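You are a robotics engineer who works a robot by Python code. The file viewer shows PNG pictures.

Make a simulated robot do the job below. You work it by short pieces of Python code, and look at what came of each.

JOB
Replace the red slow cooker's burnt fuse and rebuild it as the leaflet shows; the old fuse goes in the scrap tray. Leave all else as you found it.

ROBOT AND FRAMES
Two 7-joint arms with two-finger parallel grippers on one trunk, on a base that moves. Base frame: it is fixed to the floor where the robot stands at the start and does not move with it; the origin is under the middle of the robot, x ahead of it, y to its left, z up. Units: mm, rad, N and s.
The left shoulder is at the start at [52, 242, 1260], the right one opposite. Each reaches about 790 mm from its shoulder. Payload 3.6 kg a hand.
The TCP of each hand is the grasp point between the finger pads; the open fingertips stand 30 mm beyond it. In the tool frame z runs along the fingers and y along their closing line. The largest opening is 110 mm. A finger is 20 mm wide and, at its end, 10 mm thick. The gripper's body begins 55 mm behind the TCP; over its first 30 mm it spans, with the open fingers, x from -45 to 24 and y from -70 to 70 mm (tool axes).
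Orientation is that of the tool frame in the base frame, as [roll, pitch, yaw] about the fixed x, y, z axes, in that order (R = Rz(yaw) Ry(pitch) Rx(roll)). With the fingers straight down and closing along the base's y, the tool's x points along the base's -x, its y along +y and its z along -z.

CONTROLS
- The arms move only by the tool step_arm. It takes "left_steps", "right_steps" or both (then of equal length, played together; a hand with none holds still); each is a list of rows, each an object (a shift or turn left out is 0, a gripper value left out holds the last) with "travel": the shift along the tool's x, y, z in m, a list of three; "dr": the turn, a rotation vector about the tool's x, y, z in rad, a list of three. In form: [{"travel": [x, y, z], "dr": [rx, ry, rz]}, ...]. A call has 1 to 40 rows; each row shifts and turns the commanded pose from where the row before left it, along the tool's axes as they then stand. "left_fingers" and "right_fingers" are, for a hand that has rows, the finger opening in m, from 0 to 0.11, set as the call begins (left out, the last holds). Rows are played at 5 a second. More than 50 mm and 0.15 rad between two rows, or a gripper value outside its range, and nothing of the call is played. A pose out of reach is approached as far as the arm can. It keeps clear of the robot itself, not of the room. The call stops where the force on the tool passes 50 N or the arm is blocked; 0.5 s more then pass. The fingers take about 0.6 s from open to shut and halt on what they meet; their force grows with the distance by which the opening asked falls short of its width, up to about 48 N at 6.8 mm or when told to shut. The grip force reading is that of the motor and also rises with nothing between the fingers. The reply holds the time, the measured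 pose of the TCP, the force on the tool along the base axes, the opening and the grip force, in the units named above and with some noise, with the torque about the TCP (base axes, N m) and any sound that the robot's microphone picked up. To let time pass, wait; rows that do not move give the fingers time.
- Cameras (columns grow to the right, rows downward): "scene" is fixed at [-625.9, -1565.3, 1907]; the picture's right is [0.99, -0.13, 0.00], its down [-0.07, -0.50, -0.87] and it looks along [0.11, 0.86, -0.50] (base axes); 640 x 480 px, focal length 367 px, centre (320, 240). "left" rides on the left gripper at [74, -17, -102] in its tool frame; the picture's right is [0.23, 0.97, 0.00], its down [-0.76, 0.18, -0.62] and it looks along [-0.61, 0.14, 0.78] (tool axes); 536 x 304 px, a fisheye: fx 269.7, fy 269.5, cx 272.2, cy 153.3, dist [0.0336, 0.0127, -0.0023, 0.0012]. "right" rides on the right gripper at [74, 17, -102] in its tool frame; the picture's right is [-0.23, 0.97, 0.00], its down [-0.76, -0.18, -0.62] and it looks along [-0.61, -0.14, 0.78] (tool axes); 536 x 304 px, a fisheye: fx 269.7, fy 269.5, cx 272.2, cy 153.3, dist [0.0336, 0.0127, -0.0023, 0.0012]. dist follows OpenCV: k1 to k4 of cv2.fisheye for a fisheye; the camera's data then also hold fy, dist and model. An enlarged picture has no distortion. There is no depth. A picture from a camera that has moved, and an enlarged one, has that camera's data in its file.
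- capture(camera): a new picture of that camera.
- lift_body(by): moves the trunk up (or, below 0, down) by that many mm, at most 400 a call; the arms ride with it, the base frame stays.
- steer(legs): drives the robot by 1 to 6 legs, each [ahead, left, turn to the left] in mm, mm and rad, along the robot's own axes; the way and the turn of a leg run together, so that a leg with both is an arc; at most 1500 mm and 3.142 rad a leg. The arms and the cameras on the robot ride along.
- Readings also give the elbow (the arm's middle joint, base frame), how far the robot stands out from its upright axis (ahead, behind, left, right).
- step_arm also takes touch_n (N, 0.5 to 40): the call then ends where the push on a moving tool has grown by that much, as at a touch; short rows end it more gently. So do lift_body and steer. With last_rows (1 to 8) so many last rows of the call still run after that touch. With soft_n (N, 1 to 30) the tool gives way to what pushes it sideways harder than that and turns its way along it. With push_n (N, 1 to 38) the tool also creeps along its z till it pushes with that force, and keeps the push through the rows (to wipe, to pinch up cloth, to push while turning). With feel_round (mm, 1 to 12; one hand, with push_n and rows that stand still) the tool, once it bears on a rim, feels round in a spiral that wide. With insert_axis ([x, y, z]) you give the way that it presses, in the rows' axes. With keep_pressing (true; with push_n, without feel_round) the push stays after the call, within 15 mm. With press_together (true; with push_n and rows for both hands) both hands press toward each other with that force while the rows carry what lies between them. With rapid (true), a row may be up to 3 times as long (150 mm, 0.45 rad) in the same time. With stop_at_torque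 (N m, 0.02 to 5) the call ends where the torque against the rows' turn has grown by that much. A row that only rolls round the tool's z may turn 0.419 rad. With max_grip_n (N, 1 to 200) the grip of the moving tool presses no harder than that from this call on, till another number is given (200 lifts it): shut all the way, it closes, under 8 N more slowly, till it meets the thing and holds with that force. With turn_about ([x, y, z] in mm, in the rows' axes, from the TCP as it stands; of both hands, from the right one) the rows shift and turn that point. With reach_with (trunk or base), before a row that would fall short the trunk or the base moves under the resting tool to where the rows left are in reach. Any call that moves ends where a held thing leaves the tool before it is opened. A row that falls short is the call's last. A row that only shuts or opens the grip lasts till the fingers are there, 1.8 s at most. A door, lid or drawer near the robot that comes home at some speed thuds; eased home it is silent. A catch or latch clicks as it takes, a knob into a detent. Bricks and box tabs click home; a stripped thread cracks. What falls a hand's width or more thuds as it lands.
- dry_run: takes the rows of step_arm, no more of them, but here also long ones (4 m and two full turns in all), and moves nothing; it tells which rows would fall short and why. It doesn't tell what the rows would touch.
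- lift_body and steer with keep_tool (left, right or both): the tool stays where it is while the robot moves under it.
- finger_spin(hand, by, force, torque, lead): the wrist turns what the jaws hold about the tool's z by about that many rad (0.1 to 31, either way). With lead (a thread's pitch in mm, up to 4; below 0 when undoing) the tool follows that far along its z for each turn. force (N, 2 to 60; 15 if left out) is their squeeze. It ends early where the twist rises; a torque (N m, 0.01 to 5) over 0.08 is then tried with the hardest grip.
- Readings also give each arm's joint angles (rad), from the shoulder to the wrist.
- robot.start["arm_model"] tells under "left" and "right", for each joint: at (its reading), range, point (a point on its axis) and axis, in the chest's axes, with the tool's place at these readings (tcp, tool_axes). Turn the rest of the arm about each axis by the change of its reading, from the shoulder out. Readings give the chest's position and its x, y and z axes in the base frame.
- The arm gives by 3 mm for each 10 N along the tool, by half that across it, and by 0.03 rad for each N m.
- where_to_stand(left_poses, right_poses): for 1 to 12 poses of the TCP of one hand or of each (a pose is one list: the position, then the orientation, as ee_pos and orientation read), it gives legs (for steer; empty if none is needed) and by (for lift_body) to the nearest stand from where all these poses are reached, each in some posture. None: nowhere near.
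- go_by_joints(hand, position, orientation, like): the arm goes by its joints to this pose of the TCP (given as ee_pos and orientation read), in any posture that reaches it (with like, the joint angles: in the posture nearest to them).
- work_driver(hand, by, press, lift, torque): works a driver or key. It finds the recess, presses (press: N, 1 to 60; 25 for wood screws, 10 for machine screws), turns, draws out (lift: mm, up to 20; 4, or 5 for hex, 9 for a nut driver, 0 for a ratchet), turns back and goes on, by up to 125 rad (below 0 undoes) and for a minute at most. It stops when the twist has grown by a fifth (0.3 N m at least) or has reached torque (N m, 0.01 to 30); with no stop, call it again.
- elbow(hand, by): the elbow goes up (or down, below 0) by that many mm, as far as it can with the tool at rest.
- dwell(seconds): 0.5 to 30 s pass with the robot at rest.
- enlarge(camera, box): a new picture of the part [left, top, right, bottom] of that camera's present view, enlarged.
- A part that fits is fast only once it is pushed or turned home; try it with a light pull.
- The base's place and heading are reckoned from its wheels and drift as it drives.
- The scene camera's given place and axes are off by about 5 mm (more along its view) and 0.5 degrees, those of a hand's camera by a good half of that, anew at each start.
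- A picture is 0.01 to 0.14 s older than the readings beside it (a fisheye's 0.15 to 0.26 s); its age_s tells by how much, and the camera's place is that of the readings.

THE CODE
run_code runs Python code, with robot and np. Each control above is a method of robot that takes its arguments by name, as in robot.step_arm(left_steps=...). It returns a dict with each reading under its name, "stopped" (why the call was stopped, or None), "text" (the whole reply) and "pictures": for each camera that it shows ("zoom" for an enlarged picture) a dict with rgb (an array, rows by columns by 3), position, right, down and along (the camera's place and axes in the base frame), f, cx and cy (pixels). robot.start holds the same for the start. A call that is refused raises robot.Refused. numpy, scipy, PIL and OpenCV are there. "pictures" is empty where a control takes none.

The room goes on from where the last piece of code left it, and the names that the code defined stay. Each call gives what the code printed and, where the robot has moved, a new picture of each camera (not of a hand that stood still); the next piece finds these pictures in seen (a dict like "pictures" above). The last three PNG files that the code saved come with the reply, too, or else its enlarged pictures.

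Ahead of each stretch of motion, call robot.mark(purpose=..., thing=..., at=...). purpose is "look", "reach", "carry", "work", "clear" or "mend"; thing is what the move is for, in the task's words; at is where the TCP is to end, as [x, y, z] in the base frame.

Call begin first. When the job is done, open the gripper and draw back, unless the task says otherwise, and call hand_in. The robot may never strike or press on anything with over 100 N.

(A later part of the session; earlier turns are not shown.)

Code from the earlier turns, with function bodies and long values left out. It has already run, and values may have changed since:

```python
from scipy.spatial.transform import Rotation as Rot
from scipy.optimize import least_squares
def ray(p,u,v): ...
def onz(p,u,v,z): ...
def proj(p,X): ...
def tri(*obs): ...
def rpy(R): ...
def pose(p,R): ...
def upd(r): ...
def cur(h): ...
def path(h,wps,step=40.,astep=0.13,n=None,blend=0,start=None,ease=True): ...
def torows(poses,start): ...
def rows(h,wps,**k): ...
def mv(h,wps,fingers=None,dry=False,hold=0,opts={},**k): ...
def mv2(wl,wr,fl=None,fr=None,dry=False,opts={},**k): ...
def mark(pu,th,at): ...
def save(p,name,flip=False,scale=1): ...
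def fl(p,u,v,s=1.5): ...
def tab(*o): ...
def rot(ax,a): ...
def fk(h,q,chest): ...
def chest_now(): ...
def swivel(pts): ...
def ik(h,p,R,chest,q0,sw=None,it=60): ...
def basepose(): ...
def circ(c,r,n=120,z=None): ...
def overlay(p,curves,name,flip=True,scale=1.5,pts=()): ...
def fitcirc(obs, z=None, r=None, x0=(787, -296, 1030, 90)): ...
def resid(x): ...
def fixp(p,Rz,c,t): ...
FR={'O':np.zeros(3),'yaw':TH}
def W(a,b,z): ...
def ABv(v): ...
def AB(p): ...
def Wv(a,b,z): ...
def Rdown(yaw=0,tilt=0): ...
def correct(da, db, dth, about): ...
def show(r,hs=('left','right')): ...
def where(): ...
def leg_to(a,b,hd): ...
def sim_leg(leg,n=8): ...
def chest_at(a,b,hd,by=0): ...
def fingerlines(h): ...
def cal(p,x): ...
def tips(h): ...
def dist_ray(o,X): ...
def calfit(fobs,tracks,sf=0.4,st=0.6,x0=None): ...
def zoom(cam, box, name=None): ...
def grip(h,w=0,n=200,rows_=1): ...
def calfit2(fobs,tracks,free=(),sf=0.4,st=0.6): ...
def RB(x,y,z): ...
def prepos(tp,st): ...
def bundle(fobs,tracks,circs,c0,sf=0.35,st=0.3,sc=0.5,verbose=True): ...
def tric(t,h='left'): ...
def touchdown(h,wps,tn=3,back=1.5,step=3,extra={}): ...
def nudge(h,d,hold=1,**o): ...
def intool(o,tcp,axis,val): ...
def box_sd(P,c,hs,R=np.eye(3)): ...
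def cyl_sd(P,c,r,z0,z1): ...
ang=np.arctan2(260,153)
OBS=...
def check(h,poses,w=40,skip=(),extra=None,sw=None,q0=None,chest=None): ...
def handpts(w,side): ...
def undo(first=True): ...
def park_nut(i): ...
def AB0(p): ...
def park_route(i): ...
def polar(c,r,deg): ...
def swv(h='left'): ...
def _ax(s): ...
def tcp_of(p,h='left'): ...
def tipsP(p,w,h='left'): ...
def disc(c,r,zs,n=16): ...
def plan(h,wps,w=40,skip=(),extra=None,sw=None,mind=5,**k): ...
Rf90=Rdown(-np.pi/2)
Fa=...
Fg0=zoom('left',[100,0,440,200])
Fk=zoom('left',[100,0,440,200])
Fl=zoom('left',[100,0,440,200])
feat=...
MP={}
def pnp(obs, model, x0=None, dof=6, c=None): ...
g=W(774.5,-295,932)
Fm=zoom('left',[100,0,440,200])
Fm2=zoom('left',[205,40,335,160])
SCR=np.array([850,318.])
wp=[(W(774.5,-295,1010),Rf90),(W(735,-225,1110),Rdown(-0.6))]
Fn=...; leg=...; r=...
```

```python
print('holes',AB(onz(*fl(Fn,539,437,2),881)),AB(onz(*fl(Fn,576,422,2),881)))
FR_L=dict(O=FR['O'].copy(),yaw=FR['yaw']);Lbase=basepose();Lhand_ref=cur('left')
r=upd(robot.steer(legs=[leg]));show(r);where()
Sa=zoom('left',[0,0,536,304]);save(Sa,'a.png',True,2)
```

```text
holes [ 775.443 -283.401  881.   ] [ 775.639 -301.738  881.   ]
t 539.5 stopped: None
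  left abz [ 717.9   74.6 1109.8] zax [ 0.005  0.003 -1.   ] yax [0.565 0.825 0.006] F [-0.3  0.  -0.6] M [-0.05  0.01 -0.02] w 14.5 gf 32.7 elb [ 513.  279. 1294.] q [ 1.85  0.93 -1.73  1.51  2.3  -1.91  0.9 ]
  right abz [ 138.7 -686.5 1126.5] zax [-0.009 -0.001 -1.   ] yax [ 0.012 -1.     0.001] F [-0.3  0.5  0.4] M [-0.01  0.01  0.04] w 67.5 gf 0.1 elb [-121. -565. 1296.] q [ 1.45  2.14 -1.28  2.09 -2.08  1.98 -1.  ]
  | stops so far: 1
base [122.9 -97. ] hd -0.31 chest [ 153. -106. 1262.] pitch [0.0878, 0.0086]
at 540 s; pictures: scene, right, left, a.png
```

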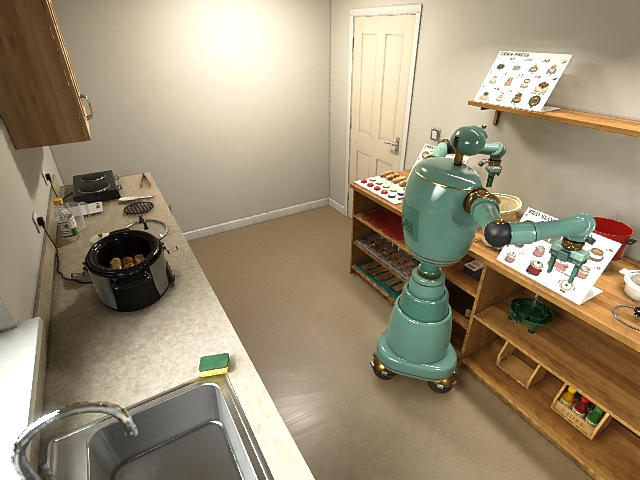

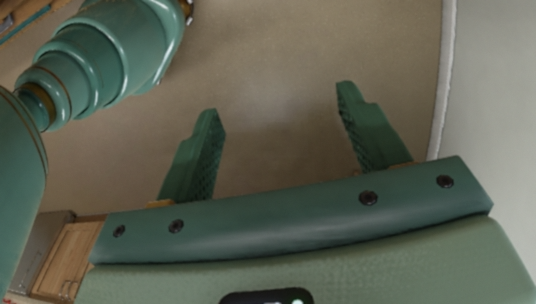

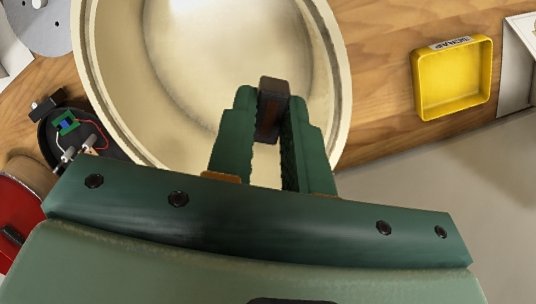

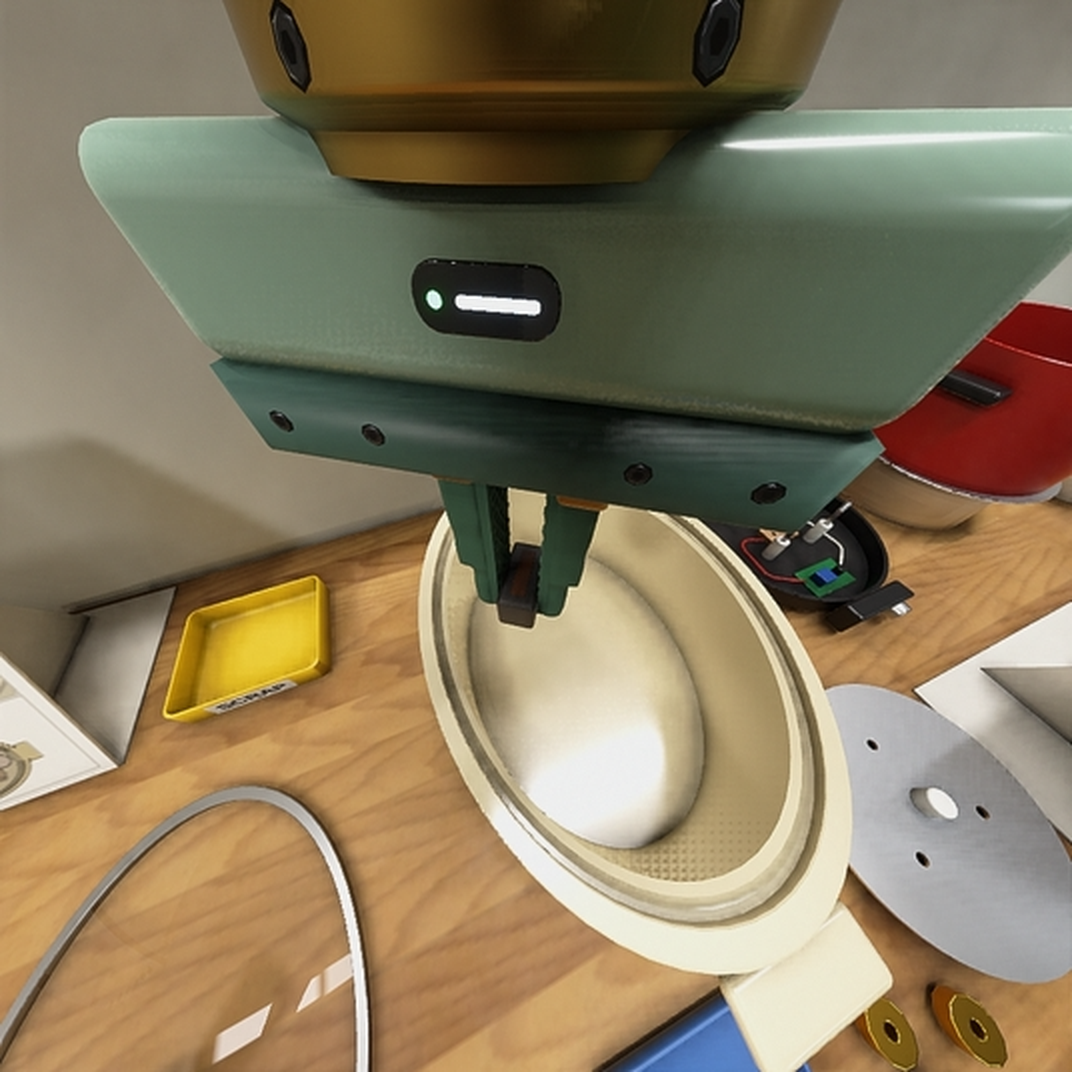

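```python
print('scrap rim',[AB(onz(*fl(Sa,u,v,2),887)).round() for u,v in [(163,716),(190,610),(321,574),(326,668)]])
print('ribs leaflet',[AB(onz(*fl(Sa,u,v,2),863)).round() for u,v in [(120,765),(176,587)]])
print('nuts',[AB(onz(*fl(Sa,u,v,2),874)).round(1) for u,v in [(893,1035),(976,1027)]],'knob',AB(onz(*fl(Sa,942,803,2),895)).round(1),'pcb',AB(onz(*fl(Sa,795,573,2),874)).round(1))
print('pot rim',[AB(onz(*fl(Sa,u,v,2),1015)).round() for u,v in [(418,610),(460,770),(570,910),(720,974),(830,910),(851,790),(800,640),(700,525)]],'handle',[AB(onz(*fl(Sa,u,v,2),1010)).round() for u,v in [(890,980),(770,1068)]])
```

```text
scrap rim [array([816., 378., 887.]), array([924., 379., 887.]), array([920., 246., 887.]), array([806., 242., 887.])]
ribs leaflet [array([797., 424., 863.]), array([986., 422., 863.])]
nuts [array([466.4, -62.2, 874. ]), array([ 450.5, -111. ,  874. ])] knob [ 531.6 -187.2  895. ] pcb [ 722.5 -278.4  874. ]
pot rim [array([ 762.,  130., 1015.]), array([ 670.,  126., 1015.]), array([ 609.,   96., 1015.]), array([ 575.,   52., 1015.]), array([ 572.,   -1., 1015.]), array([ 595.,  -44., 1015.]), array([ 657.,  -83., 1015.]), array([ 752.,  -89., 1015.])] handle [array([ 549.,   -8., 1010.]), array([ 551.,   49., 1010.])]
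at 540 s; pictures: none, as the robot has not moved
```

```python
correct(2.5,9,0,AB(basepose()[0]))
OBS['pot']=lambda P:np.minimum.reduce([cyl_sd(P,(a,b),r,860,1008) for a,b,r in[(690,15,120),(730,10,128),(778,8,120)]]+[box_sd(P,np.array([560,28,998.]),np.array([20,40,10.]))])
OBS['ribs']=lambda P:box_sd(P,np.array([875,642,1000.]),np.array([152,211,2.]),rot([0,1,0],-ang))
OBS['tray']=lambda P:box_sd(P,np.array([462,60,870.]),np.array([55,64,9.]))
Rsc=Rdown(0.1,0.55);gsc=np.array([840,316.])
wl=[(W(745,200,1100),Rdown(-0.2,0.2)),(W(810,310,1010),Rsc),(W(*gsc,930),Rsc)]
NF=np.array([455,60.])
wr=[(W(370,-450,1130),Rdown(-2.1)),(W(430,-170,1085),Rdown(-1.0)),(W(*NF,1010),Rdown(0)),(W(*NF,965),Rdown(0))]
plan('left',wl,15,blend=50);plan('right',wr,46,blend=70)
r=mv2(wl,wr,blend=60,dry=True)
```

```text
clear: {'ribs/hand': (52, 10)} of 11 sw 0.08 qend [ 1.11  1.11 -1.29  1.03  1.46 -0.88  0.68]
11 every row is in reach
clear: {'pot/hand': (42, 26), 'tray/hand': (56, 26)} of 27 sw 3.11 qend [-1.67  3.74  1.34  1.12 -2.16  1.67 -2.22]
27 right hand would fall short: row 24, 25, 26 (row 24: joint 2 at its end (1 is at the shoulder); short by 17.0 mm and 0.052 rad; no clear posture reaches the last pose from here; it does with the base 0.0 mm ahead and 100.0 to the left; it does with the tool turned by [0.244, 0.105, 0.0] rad about the base axes; with reach_with the robot looks for a place from which the rows are in reach)
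dry 27 right hand would fall short: row 24, 25, 26 (row 24: joint 2 at its end (1 is at the shoulder); short by 14.0 mm and 0.052 rad; no clear posture reaches the last pose from here; it does with the base 0.0 mm ahead and 100.0 to the left; it does with the tool turned by [0.244, 0.105, 0.0] rad about the base axes; with reach_with the robot looks for a place from which the rows are in reach)
at 540 s; pictures: scene
```

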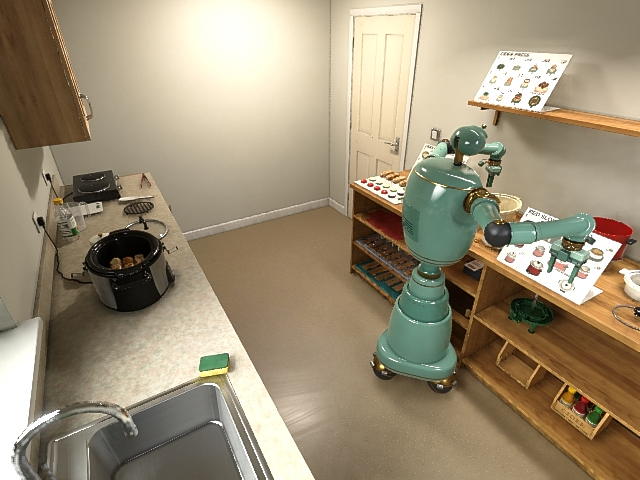

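```python
leg=leg_to(122,82,basepose()[1]-FR['yaw']);print(leg)
r=upd(robot.steer(legs=[leg]));show(r);where()
Sb=zoom('left',[0,0,536,304]);save(Sb,'a.png',True,2)
wl=[(W(800,305,1020),Rsc),(W(*gsc,930),Rsc)]
wr=[(W(370,-300,1120),Rdown(-2.1)),(W(440,-80,1070),Rdown(-0.9)),(W(*NF,1010),Rdown(0)),(W(*NF,965),Rdown(0))]
plan('left',wl,15,blend=50);plan('right',wr,46,blend=70)
r=mv2(wl,wr,blend=60,dry=True)
```

```text
[-55.12114900982699, 160.8444509029713, -2.7755575615628914e-17]
t 541.8 stopped: None
  left abz [ 717.1  250.1 1109.8] zax [ 0.003  0.005 -1.   ] yax [0.565 0.825 0.006] F [-0.8 -1.1 -1.1] M [0.   0.01 0.  ] w 14.5 gf 32.6 elb [ 511.  456. 1295.] q [ 1.85  0.93 -1.73  1.51  2.3  -1.92  0.9 ]
  right abz [ 138.4 -511.7 1124.1] zax [-0.009 -0.001 -1.   ] yax [ 0.014 -1.     0.001] F [ 0.4  0.8 -0.5] M [ 0.02 -0.03 -0.01] w 67.5 gf 0.0 elb [-122. -390. 1297.] q [ 1.45  2.14 -1.28  2.09 -2.08  1.98 -1.  ]
  | stops so far: 1
base [120.4  80.1] hd -0.31 chest [ 151.   68. 1263.] pitch [0.088, 0.0079]
clear: {'ribs/hand': (52, 10)} of 11 sw 0.08 qend [ 1.28  0.9  -1.52  1.22  1.24 -1.04  1.25]
11 every row is in reach
clear: {'pot/hand': (42, 26), 'tray/hand': (56, 26)} of 27 sw 3.11 qend [-1.63  3.19  1.36  1.71 -2.25  1.67 -2.17]
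27 every row is in reach
dry 27 every row is in reach
at 542 s; pictures: scene, right, left, a.png
```

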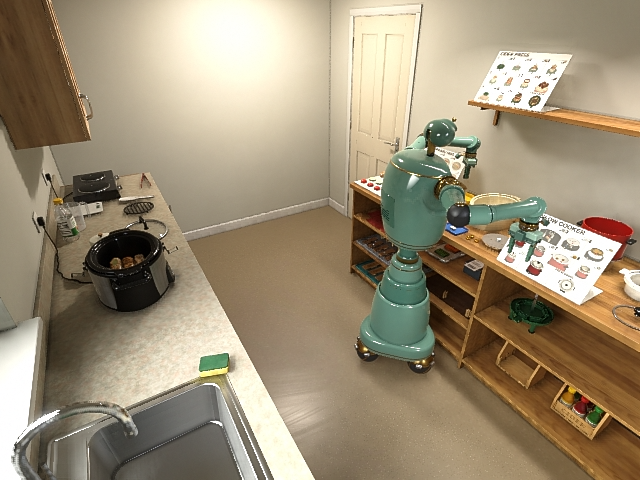

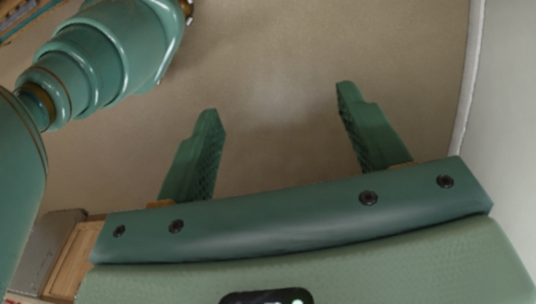

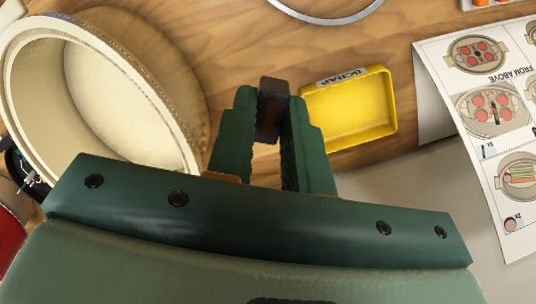

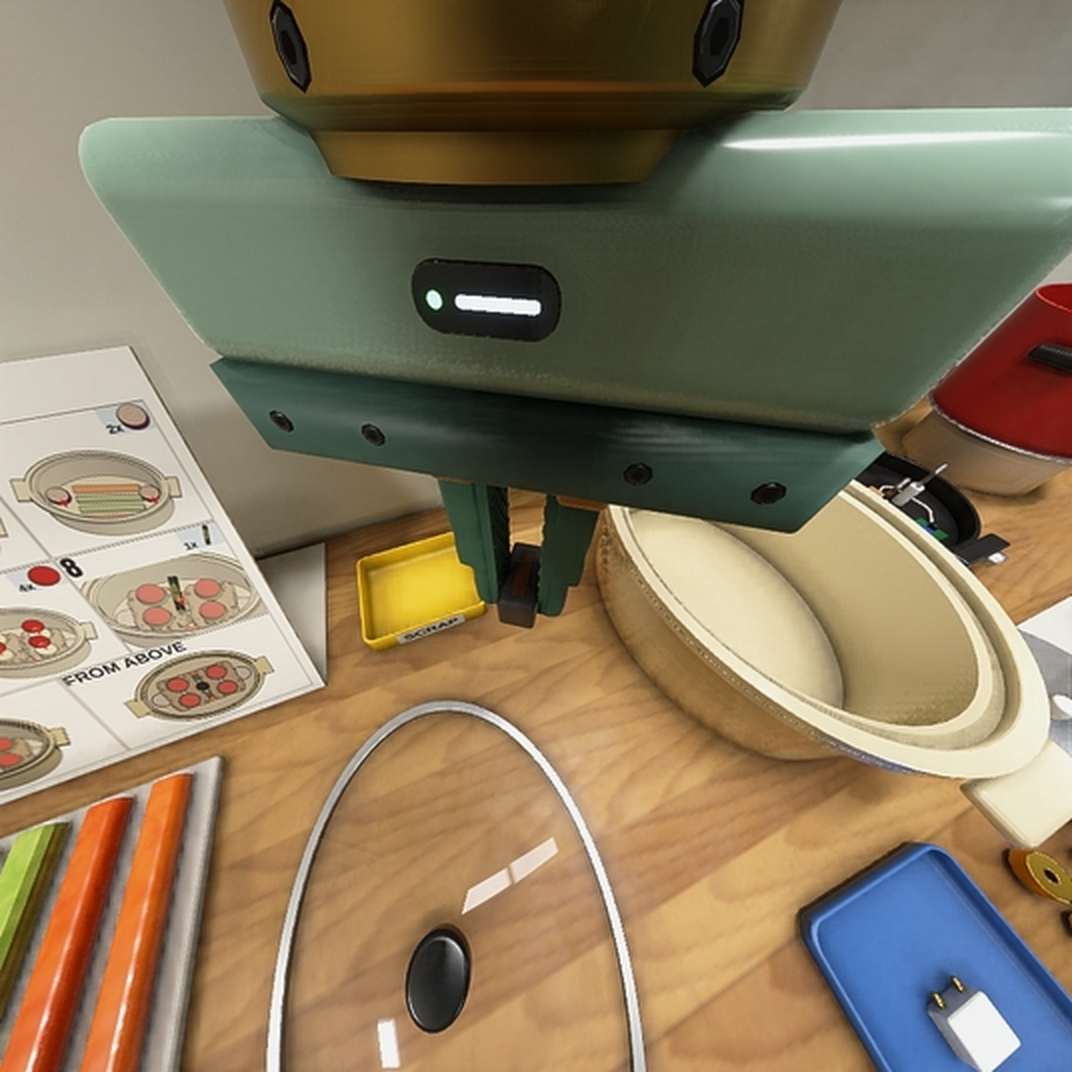

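```python
print('scrap',[AB(onz(*fl(Sb,u,v,2),887)).round() for u,v in [(365,641),(357,562),(485,603)]],'nut',AB(onz(*fl(Sb,1050,876,2),874)).round(1))
fz=[AB(onz(*fl(Sb,u,v,2),880)).round(1) for u,v in [(938,1024),(979,992),(1020,1040)]];print('fuse',fz)
NF=((fz[0]+fz[2])/2)[:2];print(NF)
wr=[(W(370,-300,1120),Rdown(-2.1)),(W(440,-80,1070),Rdown(-0.9)),(W(*NF,1010),Rdown(0)),(W(*NF,960),Rdown(0))]
n=len(path('right',wr,blend=60)[0]);rl=rows('left',wl,blend=50,n=16);rr=rows('right',wr,blend=60)+[{'travel':[0,0,0]}]*2
rl+= [{'travel':[0,0,0]}]*(len(rr)-len(rl))
mark('carry','burnt fuse',W(*gsc,908))
r=upd(robot.step_arm(left_steps=rl,right_steps=rr,right_fingers=0.046));show(r)
Sc=zoom('left',[100,0,440,200]);save(Sc,'a.png',True,1.5)
Rm=zoom('right',[190,0,350,130]);save(Rm,'b.png',True,2)
```

```text
scrap [array([818., 381., 887.]), array([921., 382., 887.]), array([814., 255., 887.])] nut [470.1 -58.  874. ]
fuse [array([462.1,  87.1, 880. ]), array([460.5,  51.4, 880. ]), array([441.8,  49.1, 880. ])]
[451.95  68.1 ]
t 548.1 stopped: None
  left abz [841.5 314.5 929. ] zax [ 0.521  0.047 -0.852] yax [-0.1    0.995 -0.006] F [ 0.7  0.3 -0.1] M [0.01 0.01 0.02] w 14.5 gf 32.8 elb [ 513.  441. 1204.] q [ 1.41  0.89 -1.75  1.21  1.3  -0.95  1.28]
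  right abz [452.4  67.3 960. ] zax [-0.002  0.001 -1.   ] yax [0.004 1.    0.001] F [-0.3 -0.3 -0.1] M [ 0.    0.01 -0.05] w 45.5 gf 0.0 elb [ 397. -216. 1188.] q [ 1.44 -0.06 -1.72  1.7  -2.35  1.76 -2.21]
  | left joints allow a turn about the tool's z of: [4.363, -1.745]
  | right joints allow a turn about the tool's z of: [5.585, -0.873]
  | stops so far: 1
at 548 s; pictures: scene, right, left, a.png, b.png
```

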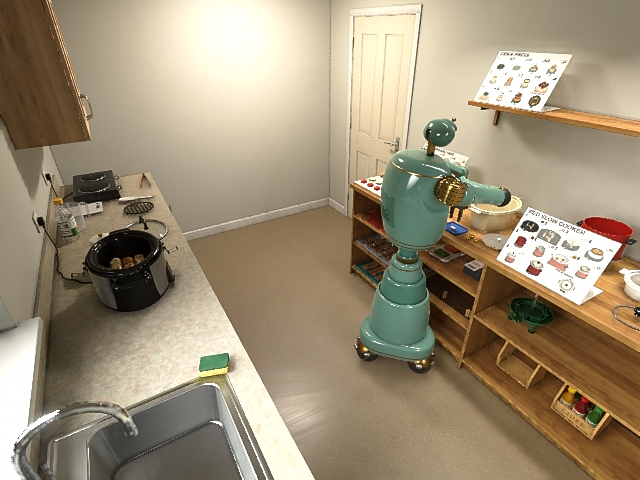

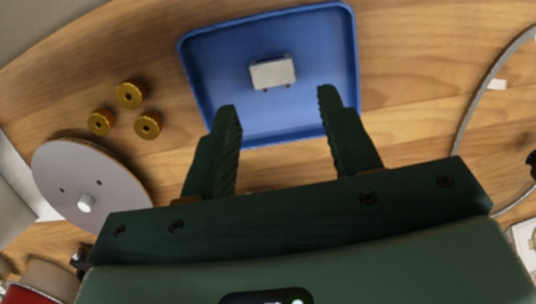

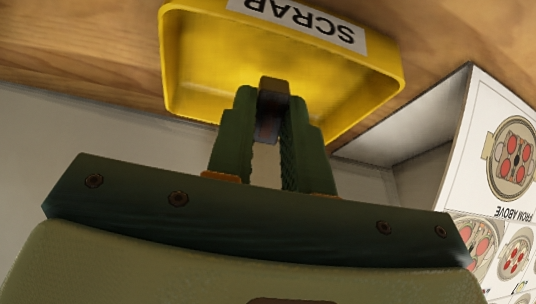

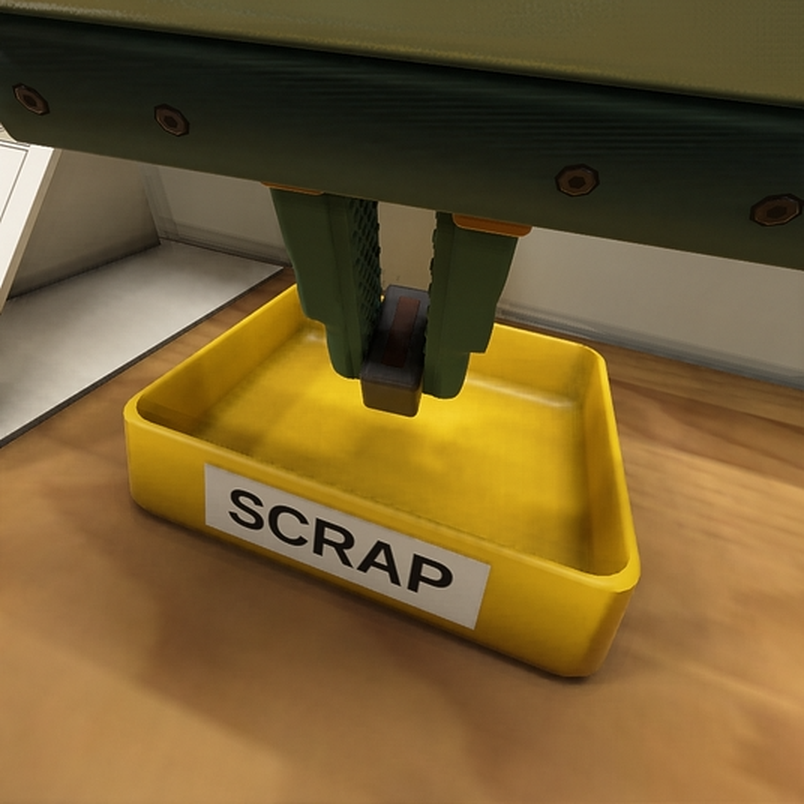

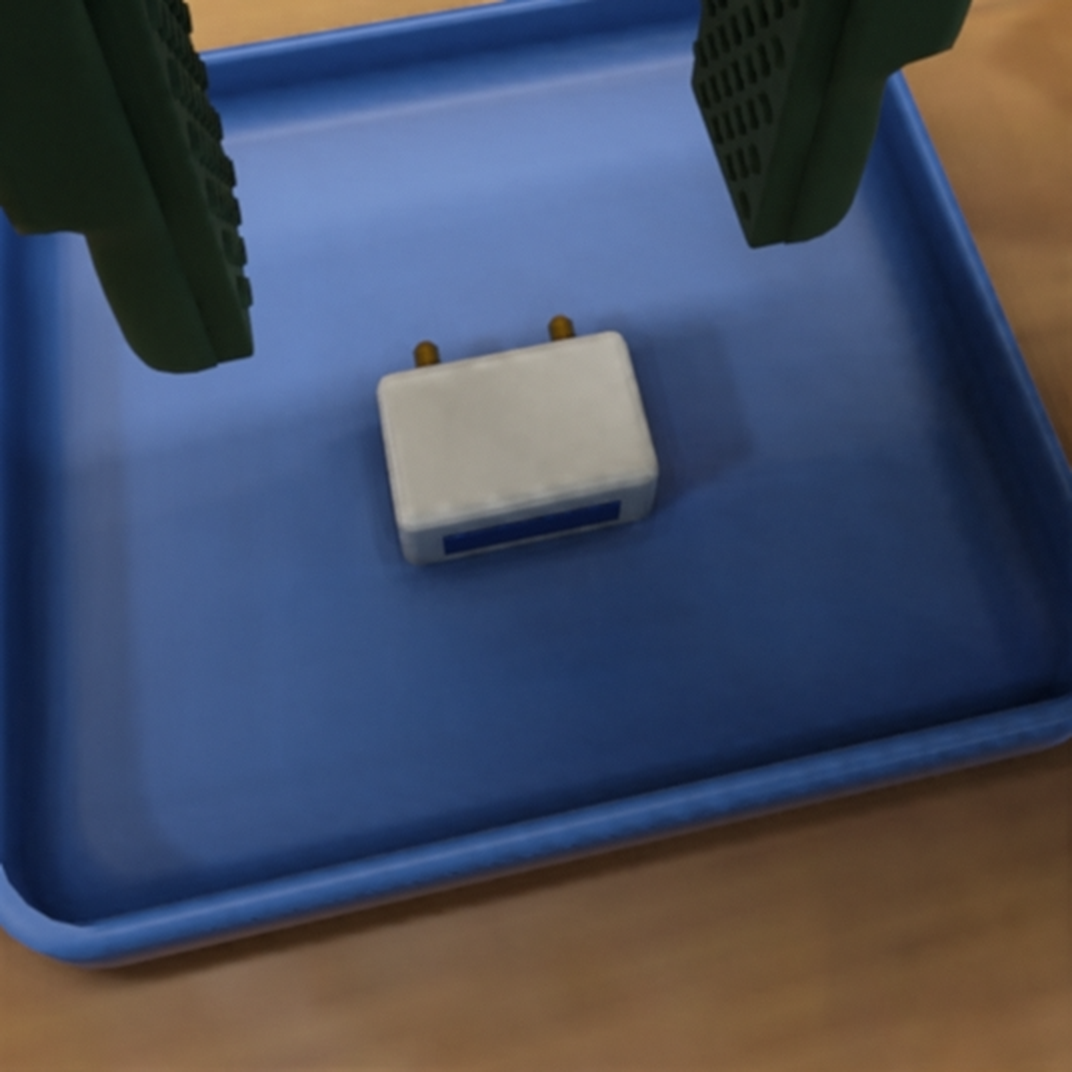

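```python
r=touchdown('left',[(W(848,316,915),None),(W(848,316,898),None)],tn=2,back=0,step=4)
old_t=AB(cur('left')[0])
mark('clear','burnt fuse',W(800,305,1020))
r=grip('left',34,200,2)
Sd_=zoom('left',[100,0,440,200]);save(Sd_,'a.png',True,1.5)
for z in (876,880,884):
    P=np.array([AB(onz(*fl(Rm,u,v,2),z)) for u,v in [(376,377),(620,329),(659,474),(402,531)]]);print(z,P.round(1).tolist(),P.mean(0).round(1),(P[0]+P[3]-P[1]-P[2]).round(1)/2)
print('nuts',[AB(onz(seen['right'],u,v,874)).round(1) for u,v in [(146,126),(129,96),(98,124)]])
```

```text
t 550.5 stopped: stopped in row 9 (left hand): the force on the tool changed by as much as was asked; the commanded pose now lies on the row's line, as far along as the tool got
  left abz [846.6 316.1 904.1] zax [ 0.521  0.047 -0.852] yax [-0.1    0.995 -0.006] F [0.1 0.6 0.5] M [-0.01 -0.03 -0.04] w 14.5 gf 32.6 elb [ 516.  430. 1190.] q [ 1.36  0.84 -1.74  1.1   1.29 -0.88  1.24]
  | left joints allow a turn about the tool's z of: [4.189, -1.745]
  | stops so far: 1
  | stopped in row 9 (left hand): the force on the tool changed by as much as was asked; the commanded pose now lies on the row's line, as far along as the tool got
t 551.4 stopped: None
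  left abz [848.  316.6 902.8] zax [ 0.521  0.047 -0.852] yax [-0.1    0.995 -0.006] F [-0.6  0.6 -0.7] M [ 0.02 -0.01  0.  ] w 33.9 gf 0.1 elb [ 515.  426. 1190.] q [ 1.36  0.84 -1.74  1.1   1.29 -0.88  1.23]
  | left joints allow a turn about the tool's z of: [4.189, -1.745]
  | stops so far: 1
876 [[460.5, 82.6, 876.0], [459.6, 50.8, 876.0], [440.4, 51.3, 876.0], [440.9, 82.9, 876.0]] [450.3  66.9 876. ] [ 0.7 31.7  0. ]
880 [[458.8, 82.6, 880.0], [457.9, 51.5, 880.0], [439.0, 52.0, 880.0], [439.5, 82.9, 880.0]] [448.8  67.3 880. ] [ 0.65 31.    0.  ]
884 [[457.0, 82.6, 884.0], [456.2, 52.2, 884.0], [437.7, 52.6, 884.0], [438.2, 83.0, 884.0]] [447.3  67.6 884. ] [ 0.65 30.35  0.  ]
nuts [array([468.7, -49.1, 874. ]), array([437.7, -49.9, 874. ]), array([453.1, -97.2, 874. ])]
at 551 s; pictures: scene, left, a.png
```

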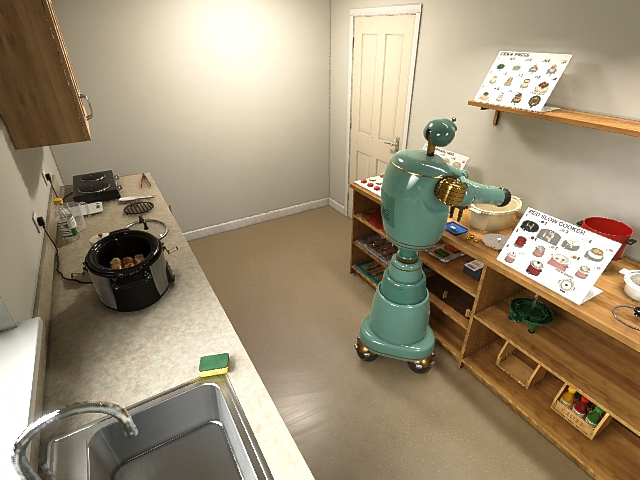

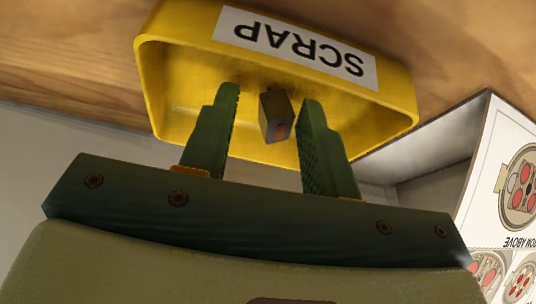

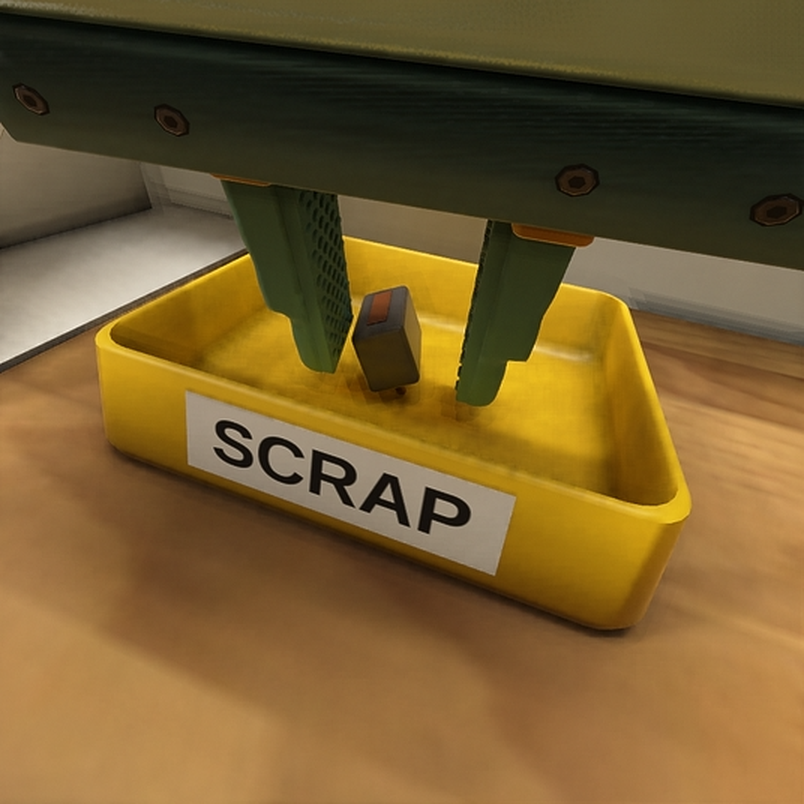

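```python
def Rtab(x,z):
    x=np.array(x,float);z=np.array(z,float);x/=np.linalg.norm(x);z/=np.linalg.norm(z)
    return rot([0,0,1],FR['yaw'])@np.stack([x,np.cross(z,x),z],1)
u_=np.array([0,-1,-1])/2**.5;w_=np.array([0,1,-1])/2**.5
RLh=Rtab([-1,0,0],u_);RRh=Rtab(-u_,w_)
NF=np.array([449.,67.2]);Rp=Rdown(-0.02)
wl=[(W(820,313,960),Rsc),(W(720,300,1080),Rdown(0.05,0.3)),(W(600,240,1130),Rdown(0,0.1)@rot([1,0,0],0.3))]
plan('left',wl,34,blend=50)
rl=rows('left',wl,blend=50)+[{'travel':[0,0,0]}];rr=rows('right',[(W(*NF,925),Rp),(W(*NF,898),Rp)],n=8)
rr+=[{'travel':[0,0,0]}]*(len(rl)-len(rr))
print(ABv(wl[-1][1][:,2]))
mark('reach','new fuse',W(*NF,897))
r=upd(robot.step_arm(left_steps=rl,right_steps=rr));show(r)
Rn_=zoom('right',[190,40,350,160]);save(Rn_,'b.png',True,2)
Se=zoom('left',[0,0,536,304]);save(Se,'a.png',True,1.5)
```

```text
clear: {'ribs/hand': (50, 0)} of 11 sw 0.24 qend [ 2.55  1.21 -2.44  2.13  2.23 -1.3   1.41]
11 every row is in reach
[ 0.095 -0.296 -0.951]
t 553.9 stopped: None
  left abz [ 600.2  239.1 1130.6] zax [ 0.1   -0.292 -0.951] yax [ 0.028  0.956 -0.291] F [-0.2  0.5 -0.5] M [-0.01  0.03  0.01] w 33.9 gf 0.0 elb [ 434.  540. 1281.] q [ 1.83  1.31 -1.6   2.13  2.2  -1.62  1.61]
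  right abz [449.8  67.3 896.9] zax [-0.004  0.002 -1.   ] yax [0.021 1.    0.002] F [-0.5  0.6  0.1] M [0.02 0.02 0.01] w 45.5 gf 0.0 elb [ 384. -207. 1157.] q [ 1.32 -0.07 -1.81  1.6  -2.41  1.65 -2.18]
  | left joints allow a turn about the tool's z of: [4.712, -1.396]
  | right joints allow a turn about the tool's z of: [5.411, -1.047]
  | stops so far: 1
at 554 s; pictures: scene, right, left, b.png, a.png
```

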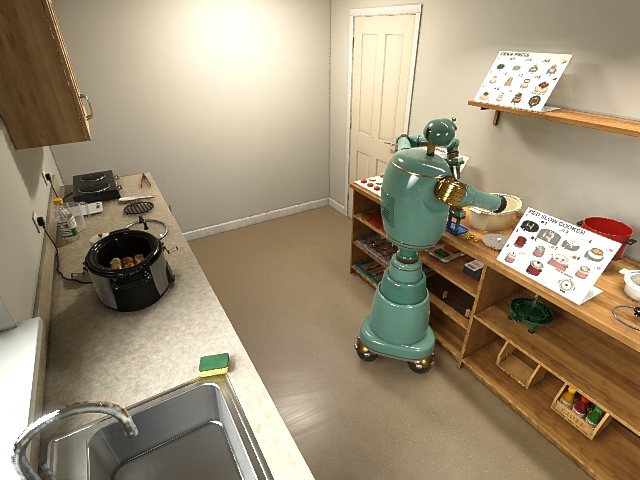

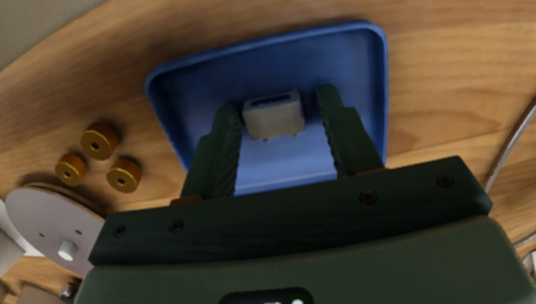

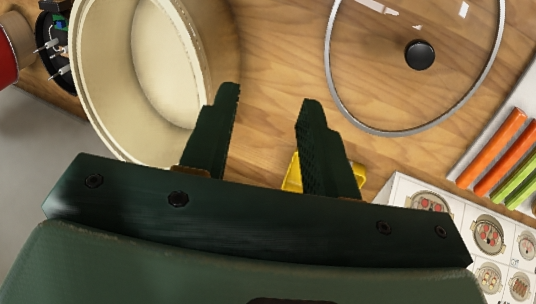

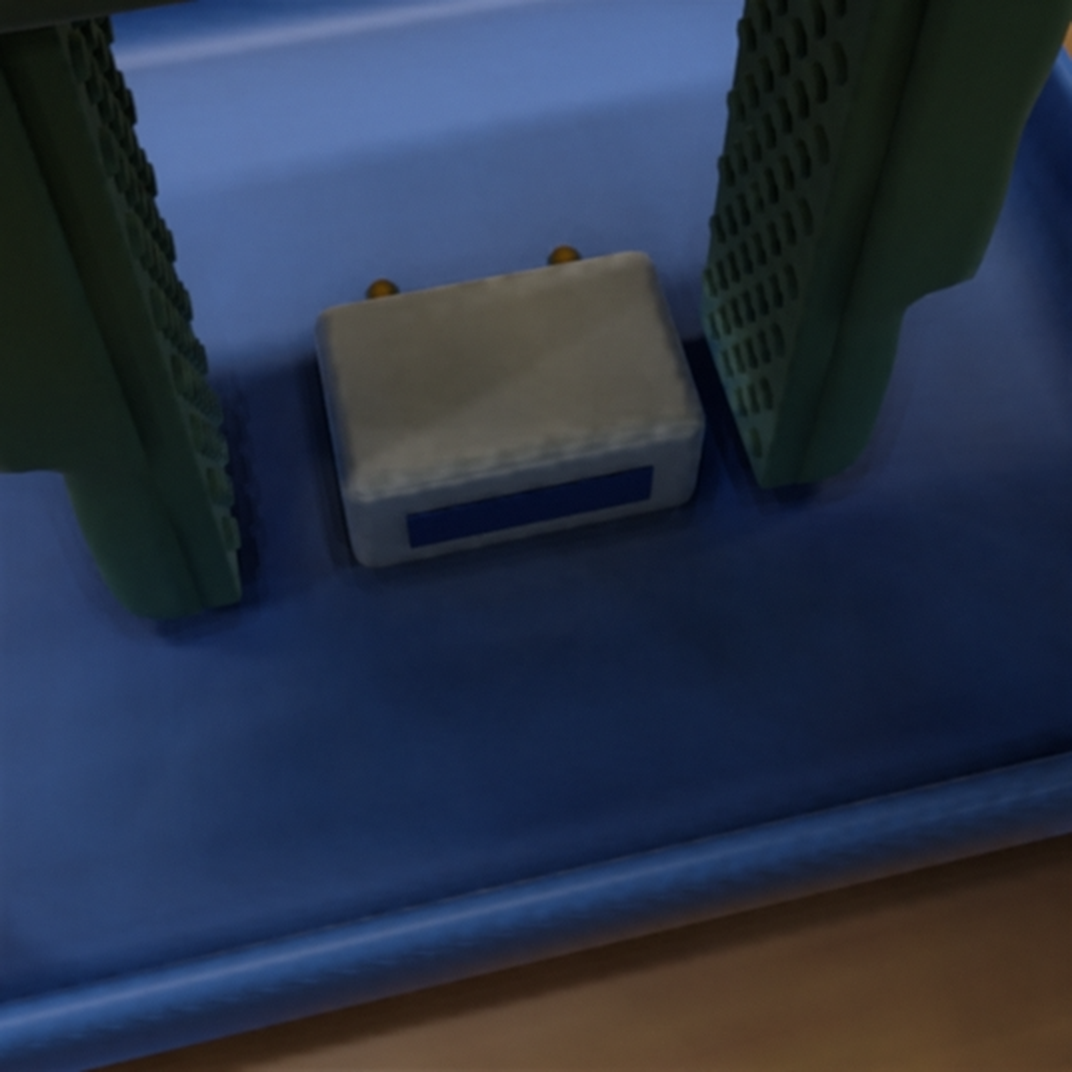

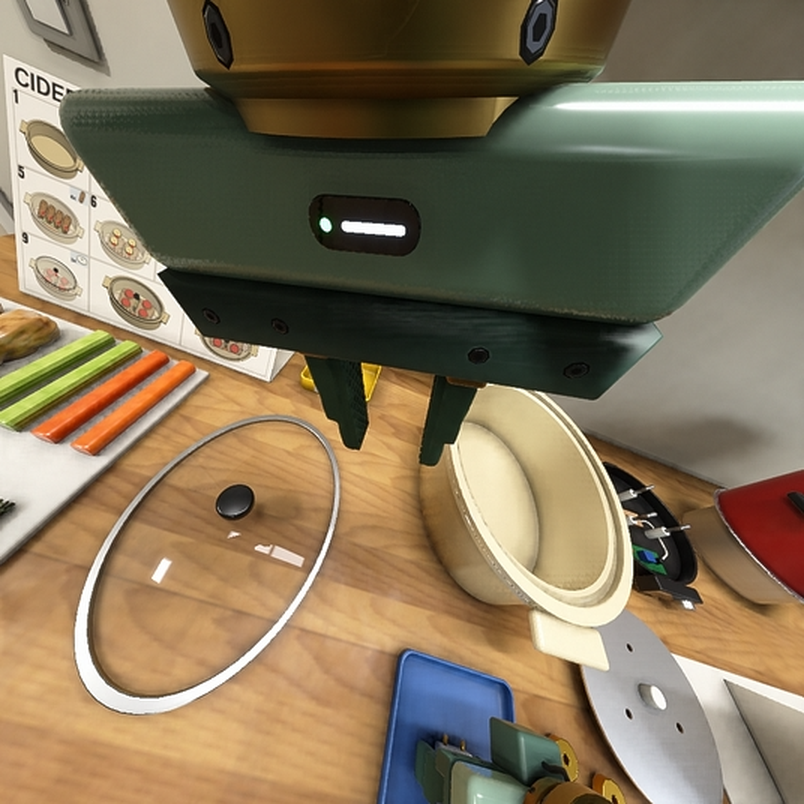

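```python
r=grip('right',0,22,2)
Ro=zoom('right',[190,40,350,160]);save(Ro,'b.png',True,1.5)
Hh=np.array([520,20,1085.])
gr=W(*(Hh-25.5*w_));gl=W(*(Hh-(25+55)*u_))
wr=[(W(449.8,60,990),Rp),(gr,RRh)]
wl=[(W(*(Hh-(25+130)*u_+np.array([15,0,0]))),RLh),(gl,RLh)]
ok=plan('right',wr,31,blend=40,skip=('tray',)) and plan('left',wl,30,blend=40)
if ok:
    mark('carry','new fuse',gr)
    rr=rows('right',wr,blend=40);n=len(rr)
    z0=[{'travel':[0,0,0]}]
    rl=z0*8+rows('left',wl,blend=40,n=n-3)+z0*2;rr=rr+z0*(len(rl)-n)
    print(robot.dry_run(left_steps=rl,right_steps=rr)['text'])
```

```text
t 555.3 stopped: None
  right abz [449.4  67.  897.1] zax [-0.    -0.002 -1.   ] yax [ 0.022  1.    -0.002] F [-0.4 -0.2  1.2] M [0.03 0.01 0.01] w 31.3 gf 18.3 elb [ 386. -209. 1157.] q [ 1.32 -0.07 -1.82  1.61 -2.41  1.65 -2.17]
  | right joints allow a turn about the tool's z of: [5.411, -1.047]
  | stops so far: 1
clear: {'pot/hand': (35, 10), 'pot/arm': (49, 0)} of 17 sw -3.06 qend [ 1.55  0.45 -1.51  1.75 -1.49  1.13 -1.03]
17 every row is in reach
clear: {} of 7 sw -0.04 qend [ 1.63  1.11 -1.49  2.33  1.9  -0.98  1.78]
7 every row is in reach
every row is in reach
at 555 s; pictures: scene, right, b.png
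```

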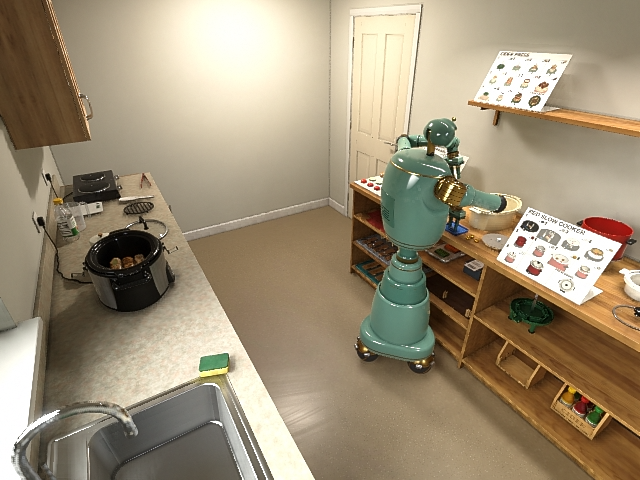

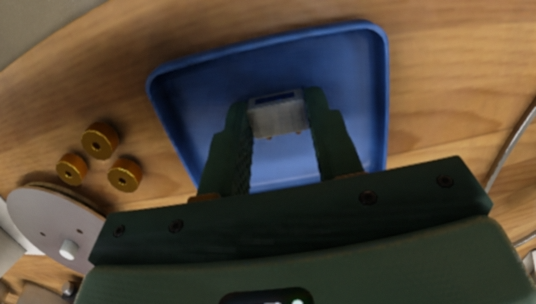

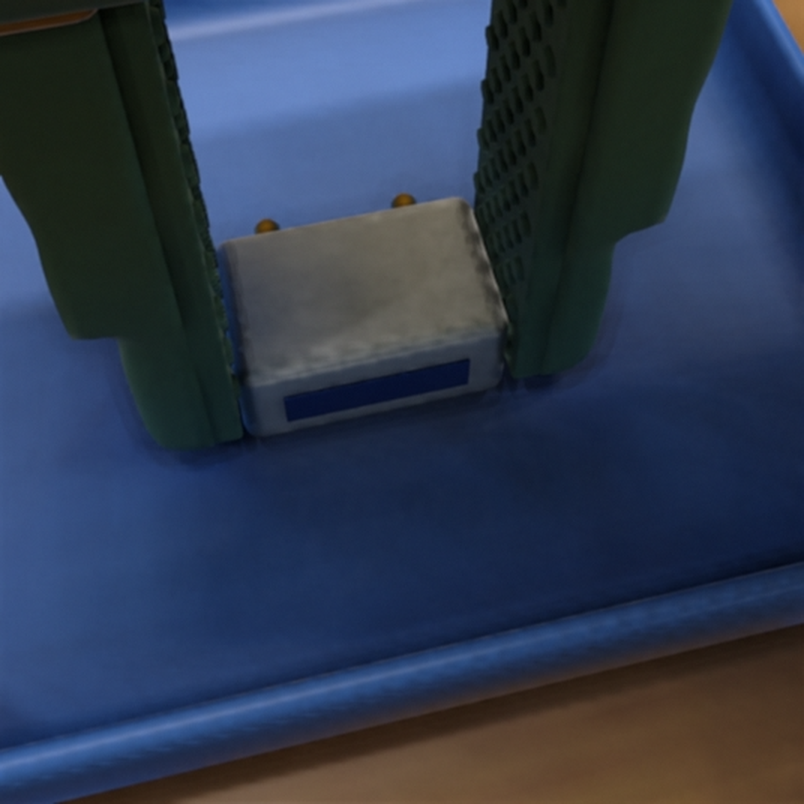

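```python
def play(h,rw):
    p,R=cur(h);out=[]
    for x in rw:
        p=p+R@np.array(x.get('travel',[0,0,0]))*1000;R=R@Rot.from_rotvec(x.get('dr',[0,0,0])).as_matrix();out.append((p,R))
    return out
def dense(w,side):
    g=lambda xs,ys,zs:np.array([[x,y,z] for x in xs for y in ys for z in zs],float)
    L=np.linspace
    t=L(0,2*np.pi,16)
    return np.vstack([handpts(w,side),g(L(-45,24,6),L(-70,70,10),(-55,-70,-85)),np.array([[50*np.cos(a),50*np.sin(a),z] for a in t for z in(-135,-170,-210)])])
from scipy.spatial.distance import cdist
dl,dr_=dense(30,1),dense(31,-1)
print([round(cdist(a[0]+dl@a[1].T,b[0]+dr_@b[1].T).min()) for a,b in zip(play('left',rl),play('right',rr))])
r=upd(robot.step_arm(left_steps=rl,right_steps=rr,left_fingers=0.028));show(r)
Ha=zoom('left',[190,20,350,160]);save(Ha,'a.png',True,2)
Hb=zoom('right',[170,40,370,180]);save(Hb,'b.png',True,1.5)
```

```text
[142, 130, 127, 127, 127, 134, 141, 140, 137, 126, 119, 115, 112, 106, 105, 107, 102, 92, 82, 65, 48, 40, 40, 40]
t 560.2 stopped: None
  left abz [ 521.    76.2 1140.8] zax [-0.004 -0.706 -0.708] yax [-0.005  0.708 -0.706] F [-0.2  1.1  0.4] M [-0.04 -0.    0.02] w 27.5 gf 0.1 elb [ 484.  496. 1272.] q [ 1.7   1.11 -1.57  2.33  1.9  -0.94  1.77]
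  right abz [ 521.4    1.9 1106.2] zax [-0.001  0.709 -0.705] yax [1.    0.002 0.001] F [ 1.  -0.2 -0.5] M [-0.02 -0.01  0.04] w 31.3 gf 18.6 elb [ 328. -312. 1116.] q [ 1.09  0.29 -0.93  1.76 -2.12  1.72 -1.16]
  | left joints allow a turn about the tool's z of: [4.887, -1.222]
  | right joints allow a turn about the tool's z of: [4.538, -1.92]
  | stops so far: 1
at 560 s; pictures: scene, right, left, a.png, b.png
```

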